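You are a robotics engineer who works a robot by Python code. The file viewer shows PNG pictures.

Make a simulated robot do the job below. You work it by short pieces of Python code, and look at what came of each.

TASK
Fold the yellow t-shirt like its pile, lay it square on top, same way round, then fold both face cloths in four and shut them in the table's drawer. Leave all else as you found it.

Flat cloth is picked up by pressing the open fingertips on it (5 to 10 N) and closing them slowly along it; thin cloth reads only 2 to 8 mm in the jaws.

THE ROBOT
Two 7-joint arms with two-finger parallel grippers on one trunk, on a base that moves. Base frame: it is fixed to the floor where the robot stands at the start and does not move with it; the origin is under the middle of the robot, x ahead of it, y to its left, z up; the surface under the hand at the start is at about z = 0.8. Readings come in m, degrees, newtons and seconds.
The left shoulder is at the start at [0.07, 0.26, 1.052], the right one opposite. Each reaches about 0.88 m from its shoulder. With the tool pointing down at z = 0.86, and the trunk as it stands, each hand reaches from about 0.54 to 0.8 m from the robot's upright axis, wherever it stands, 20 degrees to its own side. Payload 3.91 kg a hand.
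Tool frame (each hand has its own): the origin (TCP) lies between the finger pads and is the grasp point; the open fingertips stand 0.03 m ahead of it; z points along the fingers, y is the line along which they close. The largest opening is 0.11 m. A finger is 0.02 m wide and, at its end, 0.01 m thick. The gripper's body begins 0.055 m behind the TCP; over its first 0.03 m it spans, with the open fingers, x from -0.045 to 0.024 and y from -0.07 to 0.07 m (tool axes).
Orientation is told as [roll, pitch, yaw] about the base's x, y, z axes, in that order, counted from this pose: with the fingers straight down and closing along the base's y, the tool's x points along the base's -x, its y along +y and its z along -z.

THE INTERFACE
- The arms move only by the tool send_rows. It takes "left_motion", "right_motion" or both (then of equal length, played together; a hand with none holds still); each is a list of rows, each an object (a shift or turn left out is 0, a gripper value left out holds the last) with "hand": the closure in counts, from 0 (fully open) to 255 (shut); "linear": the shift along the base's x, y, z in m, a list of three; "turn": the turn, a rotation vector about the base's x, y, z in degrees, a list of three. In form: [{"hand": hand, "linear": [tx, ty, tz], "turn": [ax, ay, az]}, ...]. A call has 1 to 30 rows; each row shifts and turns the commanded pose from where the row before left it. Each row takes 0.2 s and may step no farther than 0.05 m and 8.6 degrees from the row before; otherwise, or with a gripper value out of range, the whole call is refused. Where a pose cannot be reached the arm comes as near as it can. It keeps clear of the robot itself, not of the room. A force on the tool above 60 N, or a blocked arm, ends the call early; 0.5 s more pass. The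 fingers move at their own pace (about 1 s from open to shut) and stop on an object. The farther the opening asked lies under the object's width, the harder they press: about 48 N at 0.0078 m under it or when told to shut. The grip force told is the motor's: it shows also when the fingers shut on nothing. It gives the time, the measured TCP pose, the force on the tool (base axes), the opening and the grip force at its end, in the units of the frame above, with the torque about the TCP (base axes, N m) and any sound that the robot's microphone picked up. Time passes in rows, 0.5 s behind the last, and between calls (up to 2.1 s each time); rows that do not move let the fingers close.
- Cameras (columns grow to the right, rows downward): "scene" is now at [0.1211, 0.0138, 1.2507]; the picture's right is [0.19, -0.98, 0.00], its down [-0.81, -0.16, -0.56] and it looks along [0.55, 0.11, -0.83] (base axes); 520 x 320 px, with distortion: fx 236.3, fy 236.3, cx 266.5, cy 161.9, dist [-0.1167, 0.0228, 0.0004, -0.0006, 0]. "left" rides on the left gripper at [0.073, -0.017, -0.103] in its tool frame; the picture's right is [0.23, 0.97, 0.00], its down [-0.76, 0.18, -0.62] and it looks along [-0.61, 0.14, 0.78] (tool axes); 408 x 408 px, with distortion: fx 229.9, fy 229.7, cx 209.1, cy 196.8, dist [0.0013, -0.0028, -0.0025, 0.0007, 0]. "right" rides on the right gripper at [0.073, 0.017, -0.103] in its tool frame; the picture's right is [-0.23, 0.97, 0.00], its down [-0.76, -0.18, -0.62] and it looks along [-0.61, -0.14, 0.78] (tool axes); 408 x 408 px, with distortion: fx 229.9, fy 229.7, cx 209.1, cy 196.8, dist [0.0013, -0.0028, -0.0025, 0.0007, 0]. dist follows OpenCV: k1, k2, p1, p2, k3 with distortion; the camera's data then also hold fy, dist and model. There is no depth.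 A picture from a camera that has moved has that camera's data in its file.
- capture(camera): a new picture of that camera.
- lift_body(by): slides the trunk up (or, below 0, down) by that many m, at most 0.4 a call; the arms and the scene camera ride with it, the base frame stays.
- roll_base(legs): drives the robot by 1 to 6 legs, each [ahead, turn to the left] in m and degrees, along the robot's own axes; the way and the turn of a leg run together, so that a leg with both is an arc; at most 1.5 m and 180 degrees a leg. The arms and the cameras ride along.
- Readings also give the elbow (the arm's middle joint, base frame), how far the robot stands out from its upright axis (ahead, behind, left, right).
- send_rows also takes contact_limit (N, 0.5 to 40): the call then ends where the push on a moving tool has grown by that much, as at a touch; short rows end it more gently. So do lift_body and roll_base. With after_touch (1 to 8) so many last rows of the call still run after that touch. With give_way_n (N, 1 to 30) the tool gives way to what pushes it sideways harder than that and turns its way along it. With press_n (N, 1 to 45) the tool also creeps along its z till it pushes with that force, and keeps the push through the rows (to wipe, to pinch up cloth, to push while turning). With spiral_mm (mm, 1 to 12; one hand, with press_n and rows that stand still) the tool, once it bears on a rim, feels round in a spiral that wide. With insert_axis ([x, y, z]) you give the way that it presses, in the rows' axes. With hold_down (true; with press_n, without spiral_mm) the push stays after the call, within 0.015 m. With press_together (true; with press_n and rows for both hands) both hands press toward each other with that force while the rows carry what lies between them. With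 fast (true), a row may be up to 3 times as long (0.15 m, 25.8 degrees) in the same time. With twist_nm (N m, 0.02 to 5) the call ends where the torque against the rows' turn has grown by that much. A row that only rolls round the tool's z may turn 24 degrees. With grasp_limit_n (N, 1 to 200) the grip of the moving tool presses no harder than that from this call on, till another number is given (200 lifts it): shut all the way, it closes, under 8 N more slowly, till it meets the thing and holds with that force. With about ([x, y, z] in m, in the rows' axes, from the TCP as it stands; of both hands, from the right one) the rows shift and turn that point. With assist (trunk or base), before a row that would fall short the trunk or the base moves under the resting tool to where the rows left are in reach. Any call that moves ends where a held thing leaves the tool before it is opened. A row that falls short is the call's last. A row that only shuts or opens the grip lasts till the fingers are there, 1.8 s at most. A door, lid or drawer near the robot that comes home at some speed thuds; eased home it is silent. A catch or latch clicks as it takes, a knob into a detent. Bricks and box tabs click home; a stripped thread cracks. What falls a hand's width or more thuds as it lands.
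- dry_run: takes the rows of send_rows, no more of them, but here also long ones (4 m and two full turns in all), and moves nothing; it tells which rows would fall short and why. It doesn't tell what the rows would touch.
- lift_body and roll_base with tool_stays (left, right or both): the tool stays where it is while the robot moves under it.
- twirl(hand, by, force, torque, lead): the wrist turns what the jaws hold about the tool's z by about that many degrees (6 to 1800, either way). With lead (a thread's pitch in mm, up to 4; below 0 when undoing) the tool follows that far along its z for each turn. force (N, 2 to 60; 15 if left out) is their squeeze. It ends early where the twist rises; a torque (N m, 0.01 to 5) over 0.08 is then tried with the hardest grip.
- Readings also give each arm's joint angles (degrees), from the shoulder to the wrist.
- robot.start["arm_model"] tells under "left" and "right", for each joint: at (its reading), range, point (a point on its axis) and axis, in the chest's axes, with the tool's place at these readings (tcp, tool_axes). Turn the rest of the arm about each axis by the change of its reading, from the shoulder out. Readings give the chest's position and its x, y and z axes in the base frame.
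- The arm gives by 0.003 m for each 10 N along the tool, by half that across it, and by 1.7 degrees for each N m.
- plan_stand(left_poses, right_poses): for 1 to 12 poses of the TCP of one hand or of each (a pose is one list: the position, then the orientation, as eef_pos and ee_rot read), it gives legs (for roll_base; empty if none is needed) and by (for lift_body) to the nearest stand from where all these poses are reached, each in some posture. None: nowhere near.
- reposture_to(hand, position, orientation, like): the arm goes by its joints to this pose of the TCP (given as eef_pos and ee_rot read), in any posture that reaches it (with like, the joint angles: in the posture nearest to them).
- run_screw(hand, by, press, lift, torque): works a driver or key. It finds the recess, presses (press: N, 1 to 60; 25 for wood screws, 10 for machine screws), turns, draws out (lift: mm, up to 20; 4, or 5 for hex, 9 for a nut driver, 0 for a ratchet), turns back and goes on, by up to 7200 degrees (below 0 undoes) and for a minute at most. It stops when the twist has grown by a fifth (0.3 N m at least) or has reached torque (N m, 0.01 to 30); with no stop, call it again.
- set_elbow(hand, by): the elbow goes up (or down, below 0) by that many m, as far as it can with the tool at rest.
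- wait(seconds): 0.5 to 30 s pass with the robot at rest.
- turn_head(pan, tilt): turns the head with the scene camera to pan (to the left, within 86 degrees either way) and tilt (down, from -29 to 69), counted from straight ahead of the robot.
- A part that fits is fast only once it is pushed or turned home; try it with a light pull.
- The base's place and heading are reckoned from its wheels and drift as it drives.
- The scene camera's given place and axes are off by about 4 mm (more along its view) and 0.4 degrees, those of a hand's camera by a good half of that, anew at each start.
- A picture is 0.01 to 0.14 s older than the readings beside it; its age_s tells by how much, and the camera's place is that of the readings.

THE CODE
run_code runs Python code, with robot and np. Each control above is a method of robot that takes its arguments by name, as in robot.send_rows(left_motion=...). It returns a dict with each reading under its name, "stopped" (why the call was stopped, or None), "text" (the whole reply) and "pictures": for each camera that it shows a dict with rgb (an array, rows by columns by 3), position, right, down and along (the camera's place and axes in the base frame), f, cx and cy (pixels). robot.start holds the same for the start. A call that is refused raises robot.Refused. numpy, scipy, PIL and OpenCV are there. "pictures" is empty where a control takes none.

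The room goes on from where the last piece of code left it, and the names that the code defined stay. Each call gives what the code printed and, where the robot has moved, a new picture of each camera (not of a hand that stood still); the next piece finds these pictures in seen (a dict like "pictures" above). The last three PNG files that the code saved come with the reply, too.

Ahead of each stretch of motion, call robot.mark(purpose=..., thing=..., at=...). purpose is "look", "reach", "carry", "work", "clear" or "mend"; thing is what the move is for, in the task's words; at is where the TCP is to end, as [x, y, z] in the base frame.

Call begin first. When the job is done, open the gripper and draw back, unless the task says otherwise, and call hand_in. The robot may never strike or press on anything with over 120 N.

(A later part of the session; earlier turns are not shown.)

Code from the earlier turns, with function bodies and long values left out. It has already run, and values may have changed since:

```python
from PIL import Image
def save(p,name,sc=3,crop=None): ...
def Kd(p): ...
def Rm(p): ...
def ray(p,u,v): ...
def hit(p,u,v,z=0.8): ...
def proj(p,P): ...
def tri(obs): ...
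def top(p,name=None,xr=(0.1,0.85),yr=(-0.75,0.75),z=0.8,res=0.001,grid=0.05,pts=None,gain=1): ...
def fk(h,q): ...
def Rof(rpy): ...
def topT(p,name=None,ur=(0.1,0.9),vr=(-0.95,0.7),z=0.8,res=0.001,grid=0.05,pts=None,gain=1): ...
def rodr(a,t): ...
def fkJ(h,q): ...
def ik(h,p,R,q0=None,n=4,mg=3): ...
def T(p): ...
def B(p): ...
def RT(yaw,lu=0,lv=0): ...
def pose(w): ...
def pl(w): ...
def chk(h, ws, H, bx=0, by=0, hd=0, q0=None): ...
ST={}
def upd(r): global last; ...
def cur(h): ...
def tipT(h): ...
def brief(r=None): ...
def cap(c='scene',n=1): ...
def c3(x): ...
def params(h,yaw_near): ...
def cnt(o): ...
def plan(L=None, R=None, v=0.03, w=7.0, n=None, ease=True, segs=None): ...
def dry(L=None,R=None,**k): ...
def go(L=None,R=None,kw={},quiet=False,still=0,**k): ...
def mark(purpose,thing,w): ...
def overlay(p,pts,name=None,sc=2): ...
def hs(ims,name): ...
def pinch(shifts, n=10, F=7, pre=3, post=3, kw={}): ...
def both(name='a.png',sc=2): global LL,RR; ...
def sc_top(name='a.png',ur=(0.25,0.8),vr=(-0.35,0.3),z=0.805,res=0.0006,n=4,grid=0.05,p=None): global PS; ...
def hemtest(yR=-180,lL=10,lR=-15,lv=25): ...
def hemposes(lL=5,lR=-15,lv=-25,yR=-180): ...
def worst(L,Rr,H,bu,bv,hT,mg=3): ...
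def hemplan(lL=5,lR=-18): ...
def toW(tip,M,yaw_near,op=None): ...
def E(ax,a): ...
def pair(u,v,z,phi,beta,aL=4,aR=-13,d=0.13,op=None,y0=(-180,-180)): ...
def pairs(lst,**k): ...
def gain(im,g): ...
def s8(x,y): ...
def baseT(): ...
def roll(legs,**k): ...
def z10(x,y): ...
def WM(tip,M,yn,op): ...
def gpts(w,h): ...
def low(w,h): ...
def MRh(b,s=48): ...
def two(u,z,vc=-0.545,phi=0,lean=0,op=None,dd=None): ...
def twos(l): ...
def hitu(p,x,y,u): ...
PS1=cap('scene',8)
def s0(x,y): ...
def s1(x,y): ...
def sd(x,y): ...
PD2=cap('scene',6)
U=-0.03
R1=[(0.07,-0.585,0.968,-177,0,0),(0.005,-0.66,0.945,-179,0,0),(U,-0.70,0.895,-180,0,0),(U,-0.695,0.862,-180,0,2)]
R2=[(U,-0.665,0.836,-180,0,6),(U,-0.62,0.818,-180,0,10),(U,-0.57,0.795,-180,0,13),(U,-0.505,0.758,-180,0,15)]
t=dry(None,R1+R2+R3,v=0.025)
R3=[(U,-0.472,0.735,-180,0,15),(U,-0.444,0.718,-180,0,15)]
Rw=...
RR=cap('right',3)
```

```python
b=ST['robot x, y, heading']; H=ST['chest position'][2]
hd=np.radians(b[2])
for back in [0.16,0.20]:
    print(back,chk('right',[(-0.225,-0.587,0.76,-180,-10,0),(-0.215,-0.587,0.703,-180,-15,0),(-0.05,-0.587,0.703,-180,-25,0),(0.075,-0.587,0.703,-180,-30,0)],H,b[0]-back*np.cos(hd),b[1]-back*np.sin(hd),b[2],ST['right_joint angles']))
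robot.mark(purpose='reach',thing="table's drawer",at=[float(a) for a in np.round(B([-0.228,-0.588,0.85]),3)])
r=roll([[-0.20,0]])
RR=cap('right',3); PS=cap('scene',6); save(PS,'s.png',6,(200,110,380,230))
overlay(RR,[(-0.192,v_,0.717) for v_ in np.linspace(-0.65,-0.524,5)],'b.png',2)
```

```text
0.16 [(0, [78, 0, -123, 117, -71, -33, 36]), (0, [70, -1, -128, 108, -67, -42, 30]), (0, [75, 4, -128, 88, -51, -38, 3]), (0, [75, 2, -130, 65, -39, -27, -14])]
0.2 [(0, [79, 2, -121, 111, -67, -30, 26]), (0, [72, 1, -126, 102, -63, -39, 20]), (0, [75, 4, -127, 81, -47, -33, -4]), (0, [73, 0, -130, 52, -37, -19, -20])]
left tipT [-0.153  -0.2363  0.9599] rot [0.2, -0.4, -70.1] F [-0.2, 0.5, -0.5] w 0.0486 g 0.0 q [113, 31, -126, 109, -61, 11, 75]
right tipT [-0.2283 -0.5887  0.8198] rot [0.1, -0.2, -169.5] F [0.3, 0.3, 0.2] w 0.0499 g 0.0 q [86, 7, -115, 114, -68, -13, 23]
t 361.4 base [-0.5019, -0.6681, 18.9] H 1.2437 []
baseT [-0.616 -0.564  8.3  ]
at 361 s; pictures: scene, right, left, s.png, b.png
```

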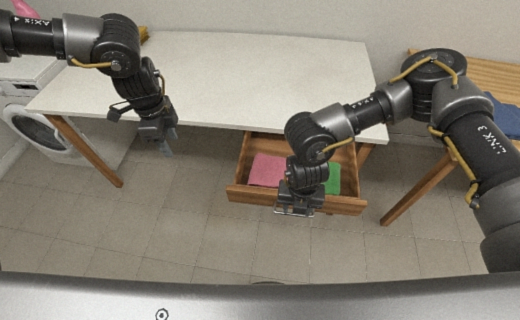

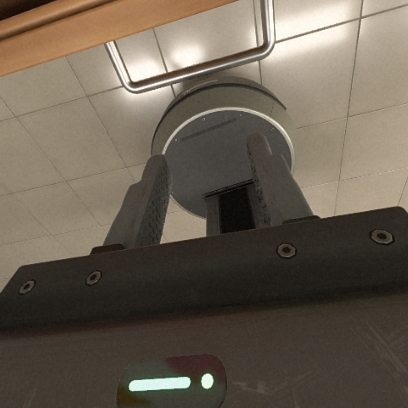

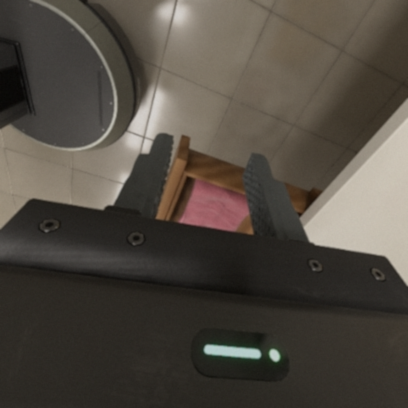

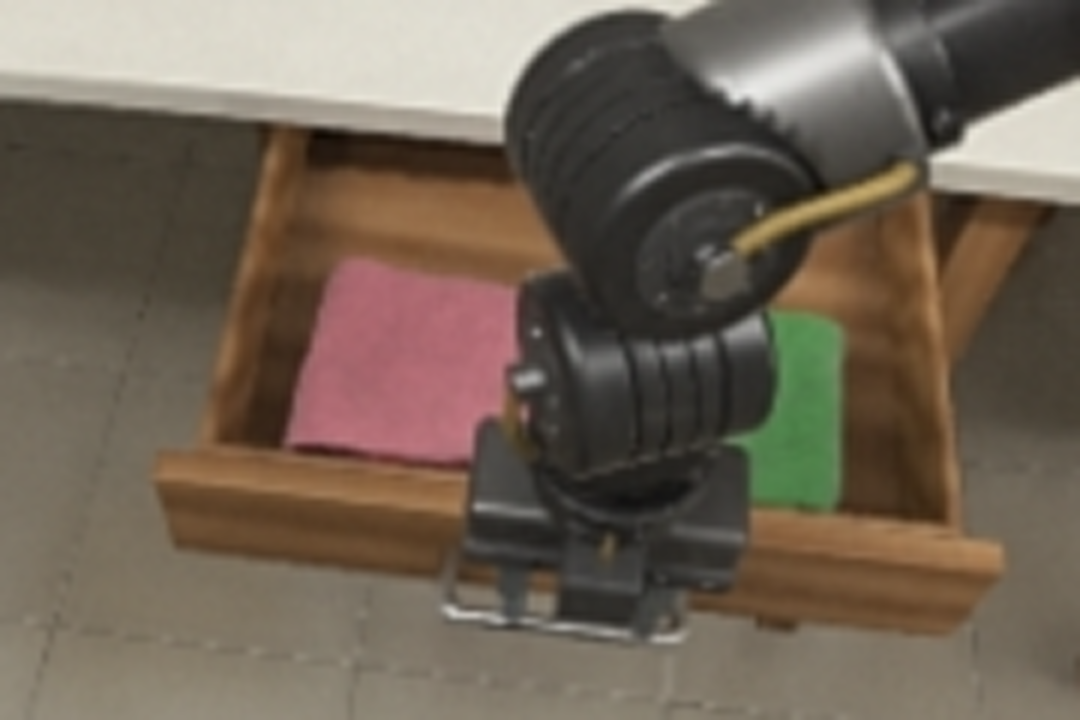

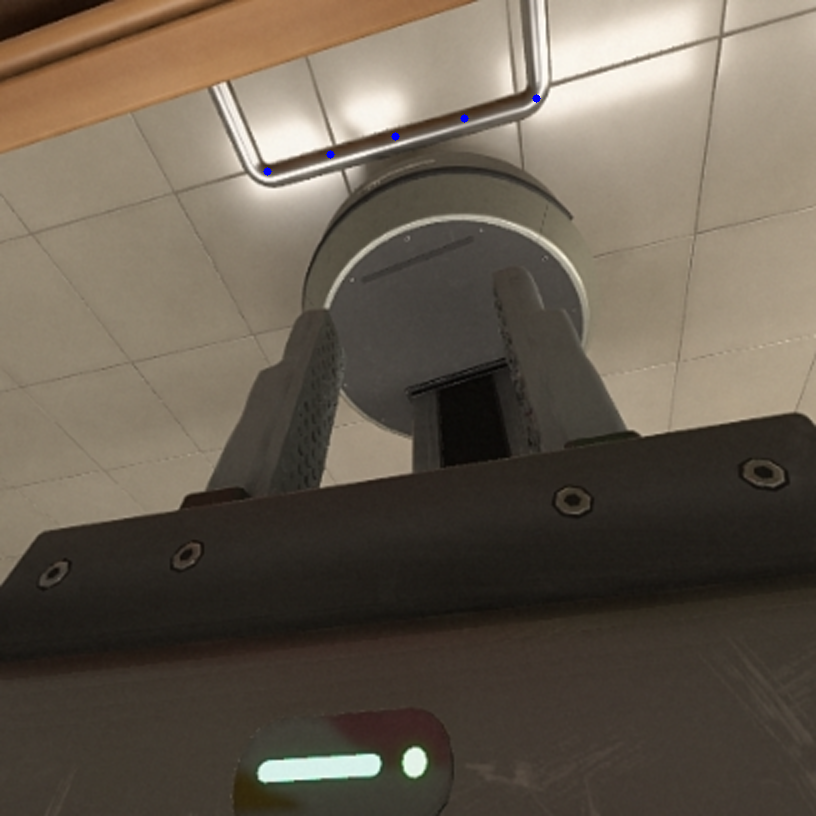

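```python
R1=[(-0.229,-0.586,0.755,-180,-12,0),(-0.222,-0.586,0.706,-180,-19,0),(-0.208,-0.586,0.70,-180,-20,0)]
R2=[(0.036,-0.586,0.70,-180,-32,0)]
t=dry(None,R1+R2+[(0.08,-0.586,0.70,-180,-32,0)],v=0.02)
if 'every' in t:
    mark('reach',"table's drawer",R1[-1])
    r=go(None,R1,v=0.025,quiet=True)
    if not r['stopped']:
        mark('work',"table's drawer",(0.069,-0.586,0.70,-180,-32,0))
        r=go(None,R2,v=0.016)
        if not r['stopped']:
            rows=[{'linear':[float(a) for a in B([0.004,0,0])]} for i in range(12)]
            r=upd(robot.send_rows(right_motion=rows,contact_limit=12)); brief()
PS=cap('scene',6); save(PS,'s.png',6,(200,70,400,200))
```

```text
23 rows: every row is in reach
left tipT [-0.154  -0.2363  0.9606] rot [0.2, -0.4, -70.1] F [-0.3, 0.4, -0.3] w 0.0486 g 0.1 q [113, 31, -126, 109, -61, 10, 75]
right tipT [ 0.0323 -0.585   0.6979] rot [0.4, 31.3, -168.7] F [-7.4, -0.2, -5.2] w 0.0499 g 0.2 q [71, 4, -124, 63, -40, -31, -20]
t 367.1 base [-0.5019, -0.6681, 18.9] H 1.2446 ["right joints allow a turn about the tool's z of: [320.0, -170.0]"]
STOPPED: stopped in row 12 (right hand): the force on the tool changed by as much as was asked; the commanded pose now lies on the row's line, as far along as the tool got
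left tipT [-0.1539 -0.2366  0.9605] rot [0.2, -0.4, -70.1] F [-0.1, 0.3, -0.4] w 0.0486 g 0.0 q [113, 31, -126, 109, -61, 10, 75]
right tipT [ 0.0721 -0.5849  0.6961] rot [0.5, 31.0, -168.3] F [-1.4, -0.2, -1.8] w 0.0499 g 0.0 q [70, 1, -124, 51, -37, -23, -27]
t 370.2 base [-0.5017, -0.668, 18.9] H 1.2446 ["right joints allow a turn about the tool's z of: [320.0, -160.0]", 'heard: thud', "stopped in row 12 (right hand): the force on the tool changed by as much as was asked; the commanded pose now lies on the row's line, as far along as the tool got"]
at 370 s; pictures: scene, right, s.png
```

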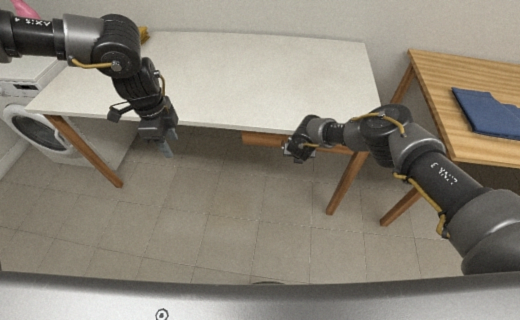

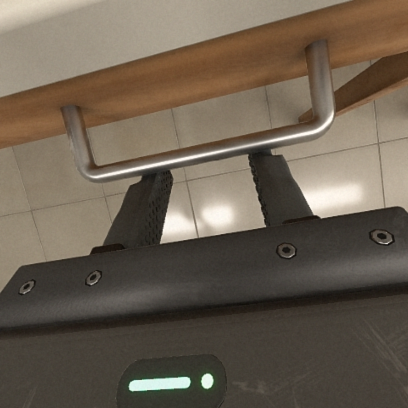

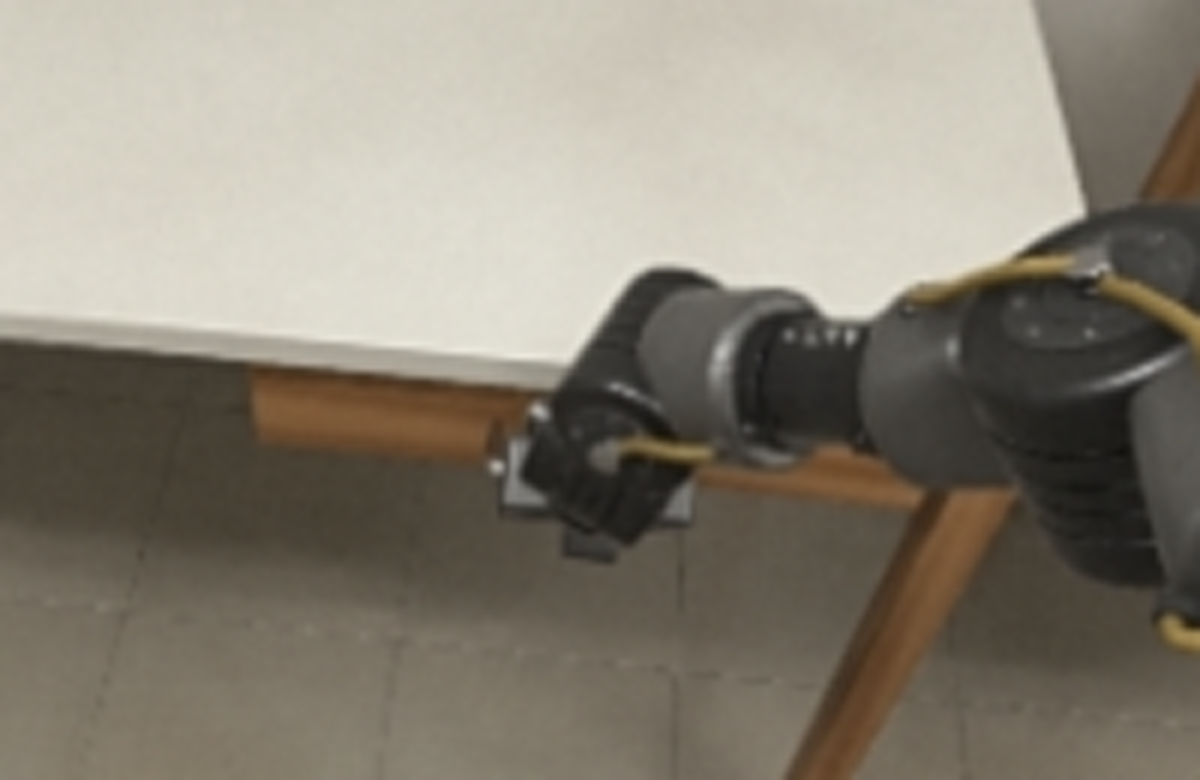

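```python
Rw=[(0.035,-0.586,0.705,-180,-30,0),(-0.05,-0.63,0.77,-180,-18,0,0.06),(-0.13,-0.73,0.88,-180,0,0,0.08)]
t=dry(None,Rw)
if 'every' in t:
    mark('clear',"table's drawer",Rw[-1])
    r=go(None,Rw)
PS=cap('scene',8); save(PS,'s.png',2.6)
save(PS,'a.png',6,(200,70,400,200))
print(robot.start['pictures'].keys())
save(robot.start['pictures']['scene'],'b.png',2.6)
```

```text
13 rows: every row is in reach
left tipT [-0.1539 -0.2365  0.9604] rot [0.2, -0.4, -70.1] F [-0.2, 0.5, -0.3] w 0.0486 g 0.0 q [113, 31, -126, 109, -61, 10, 75]
right tipT [-0.1298 -0.7303  0.8813] rot [0.0, 0.1, -169.3] F [0.0, 0.2, 0.4] w 0.079 g 0.0 q [93, 33, -110, 114, -71, -4, -2]
t 373.2 base [-0.5019, -0.668, 18.9] H 1.2442 ["right joints allow a turn about the tool's z of: [170.0, -170.0]"]
dict_keys(['scene', 'right', 'left'])
at 373 s; pictures: scene, right, s.png, a.png, b.png
```

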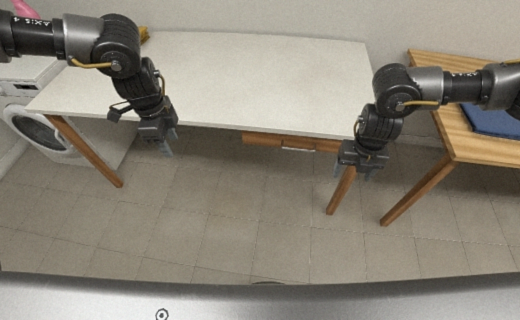

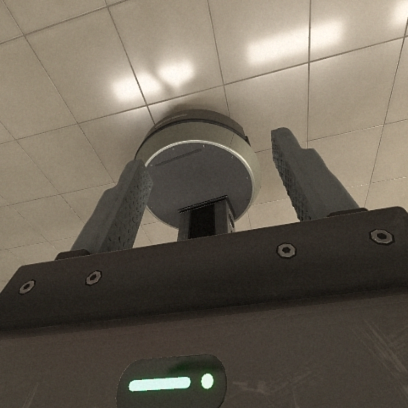

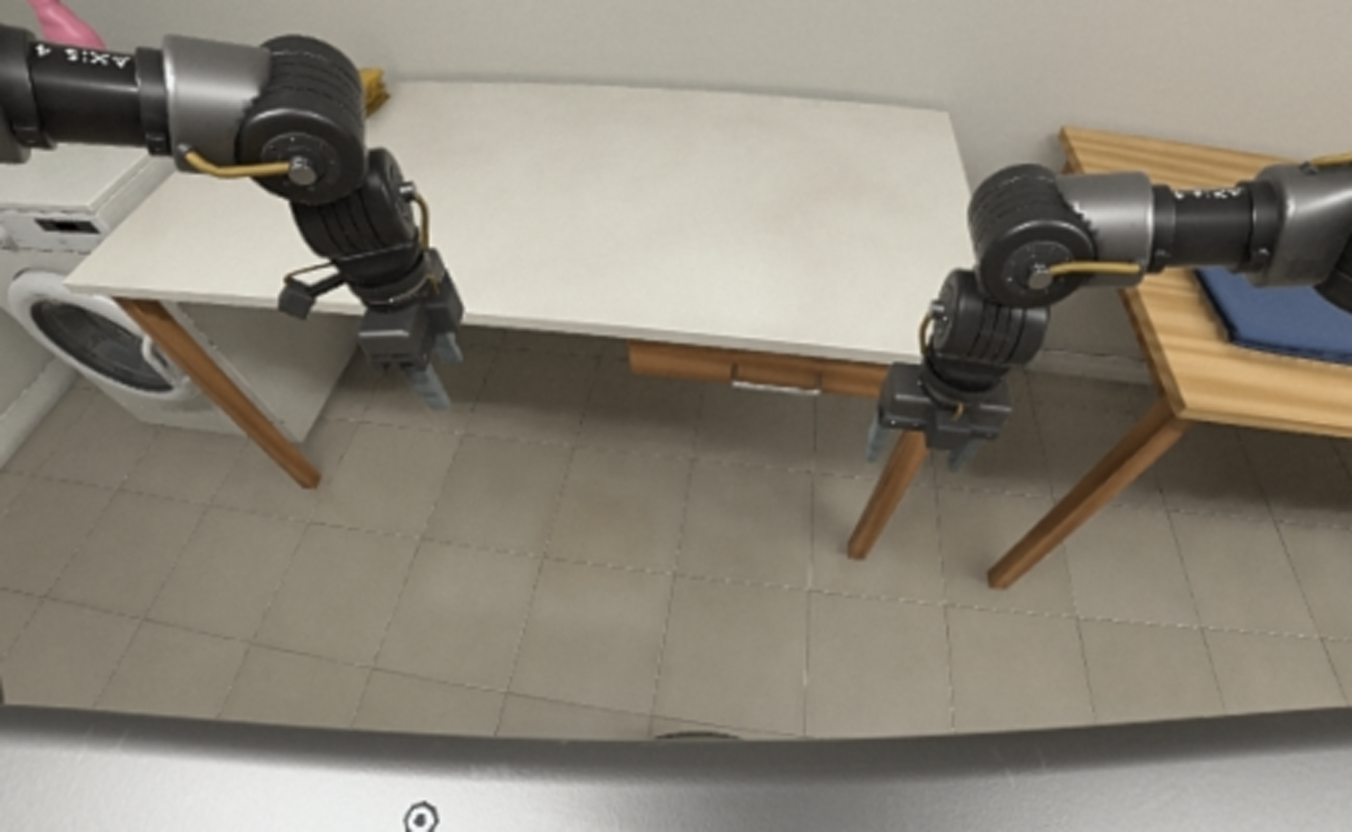

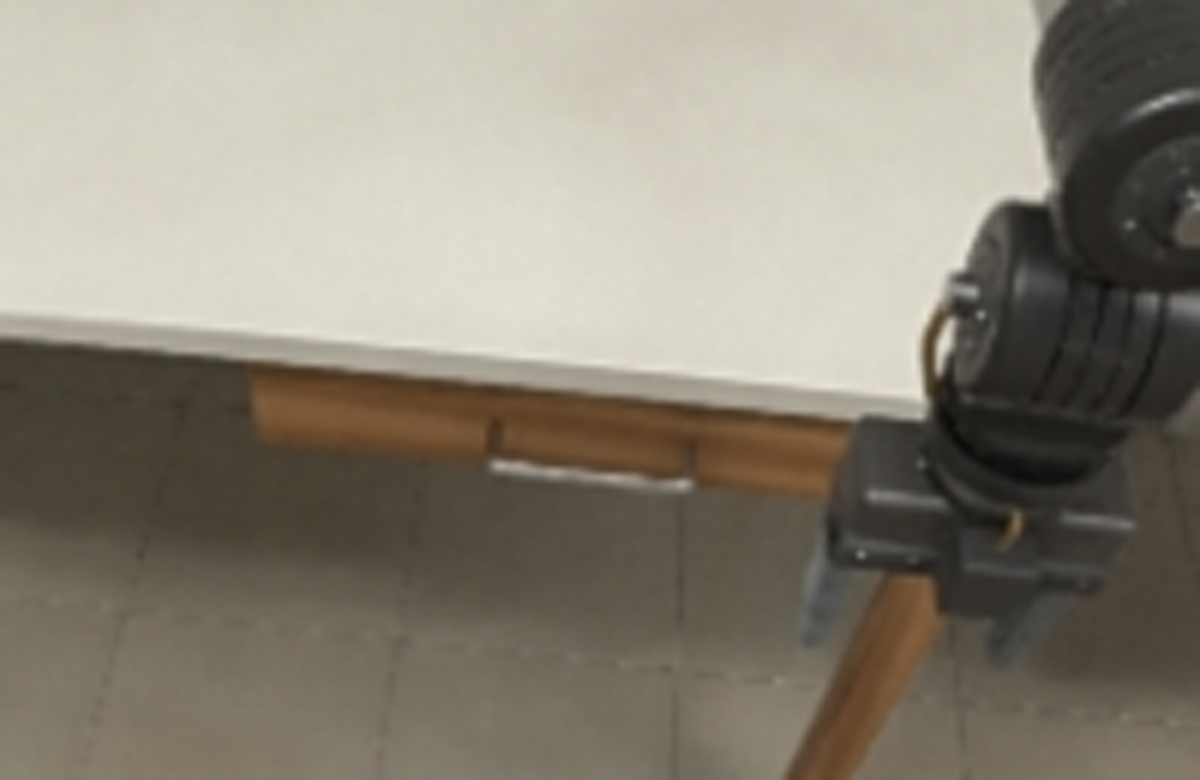

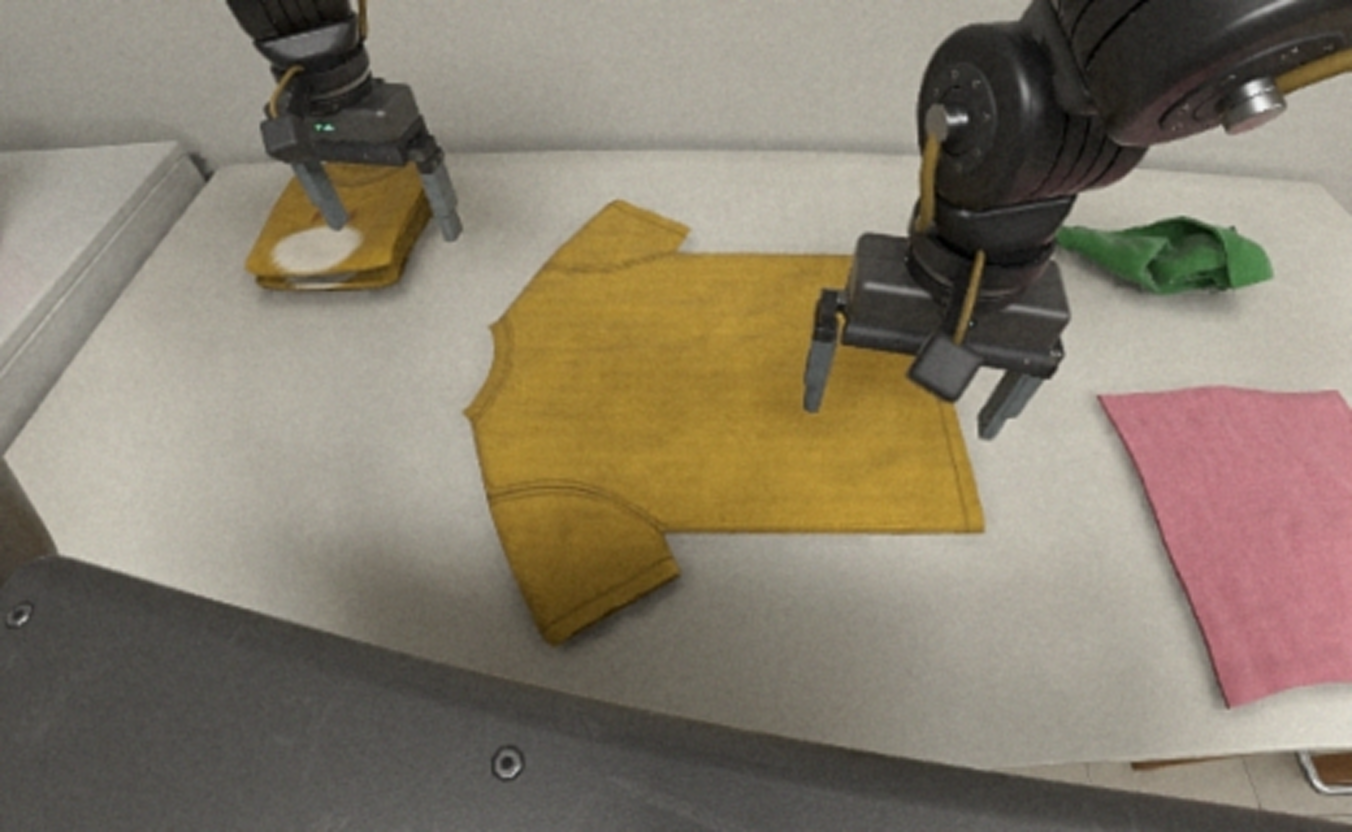

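```python
def sn(x,y): return (PS,200+x/6-.42,70+y/6-.42)
print('now  bar',[np.round(T(hit(*sn(*xy),0.717))[:2],4) for xy in [(495,466),(689,486)]],'edge',np.round(T(hit(*sn(600,372),0.80))[:2],4))
print('then bar',[np.round(T(hit(*s1(*xy),0.717))[:2],4) for xy in [(540,436),(748,432)]],'edge',np.round(T(hit(*s1(1000,308),0.80))[:2],4))
a=topT(PS,None,(0.0,0.2),(-0.75,-0.35),0.717,0.0004,0.02,gain=1.4); b_=topT(PS1,None,(0.0,0.2),(-0.75,-0.35),0.717,0.0004,0.02,gain=1.4)
try: Image.fromarray(np.vstack([np.array(a),np.array(b_)])).save('a.png')
except Exception as e: print(e)
save(PD2,'b.png',8,(40,30,160,100))
```

```text
now  bar [array([ 0.0826, -0.5273]), array([ 0.084 , -0.6541])] edge [ 0.0984 -0.5858]
then bar [array([ 0.082 , -0.5293]), array([ 0.0824, -0.6562])] edge [ 0.1014 -0.7973]
at 373 s; pictures: a.png, b.png
```

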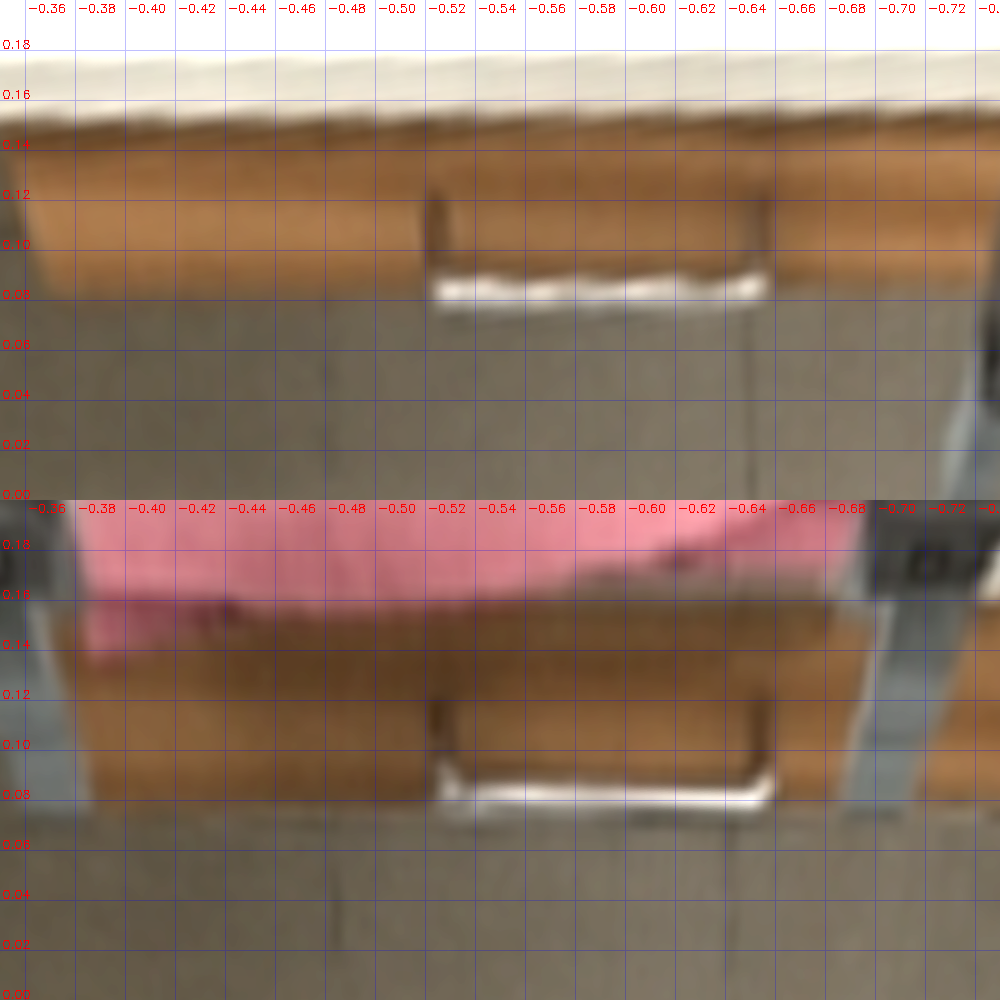

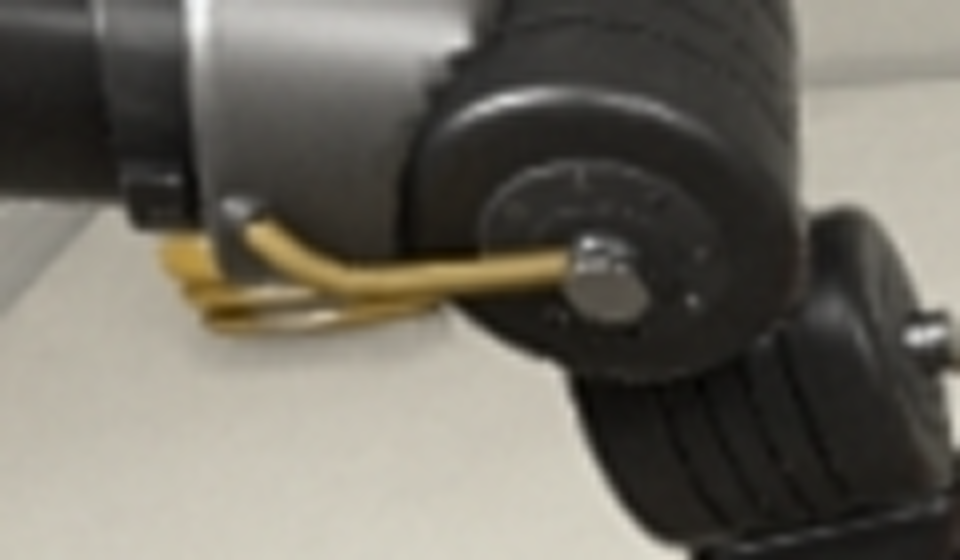

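Request:
hand_in()

```text
Handed in.
```

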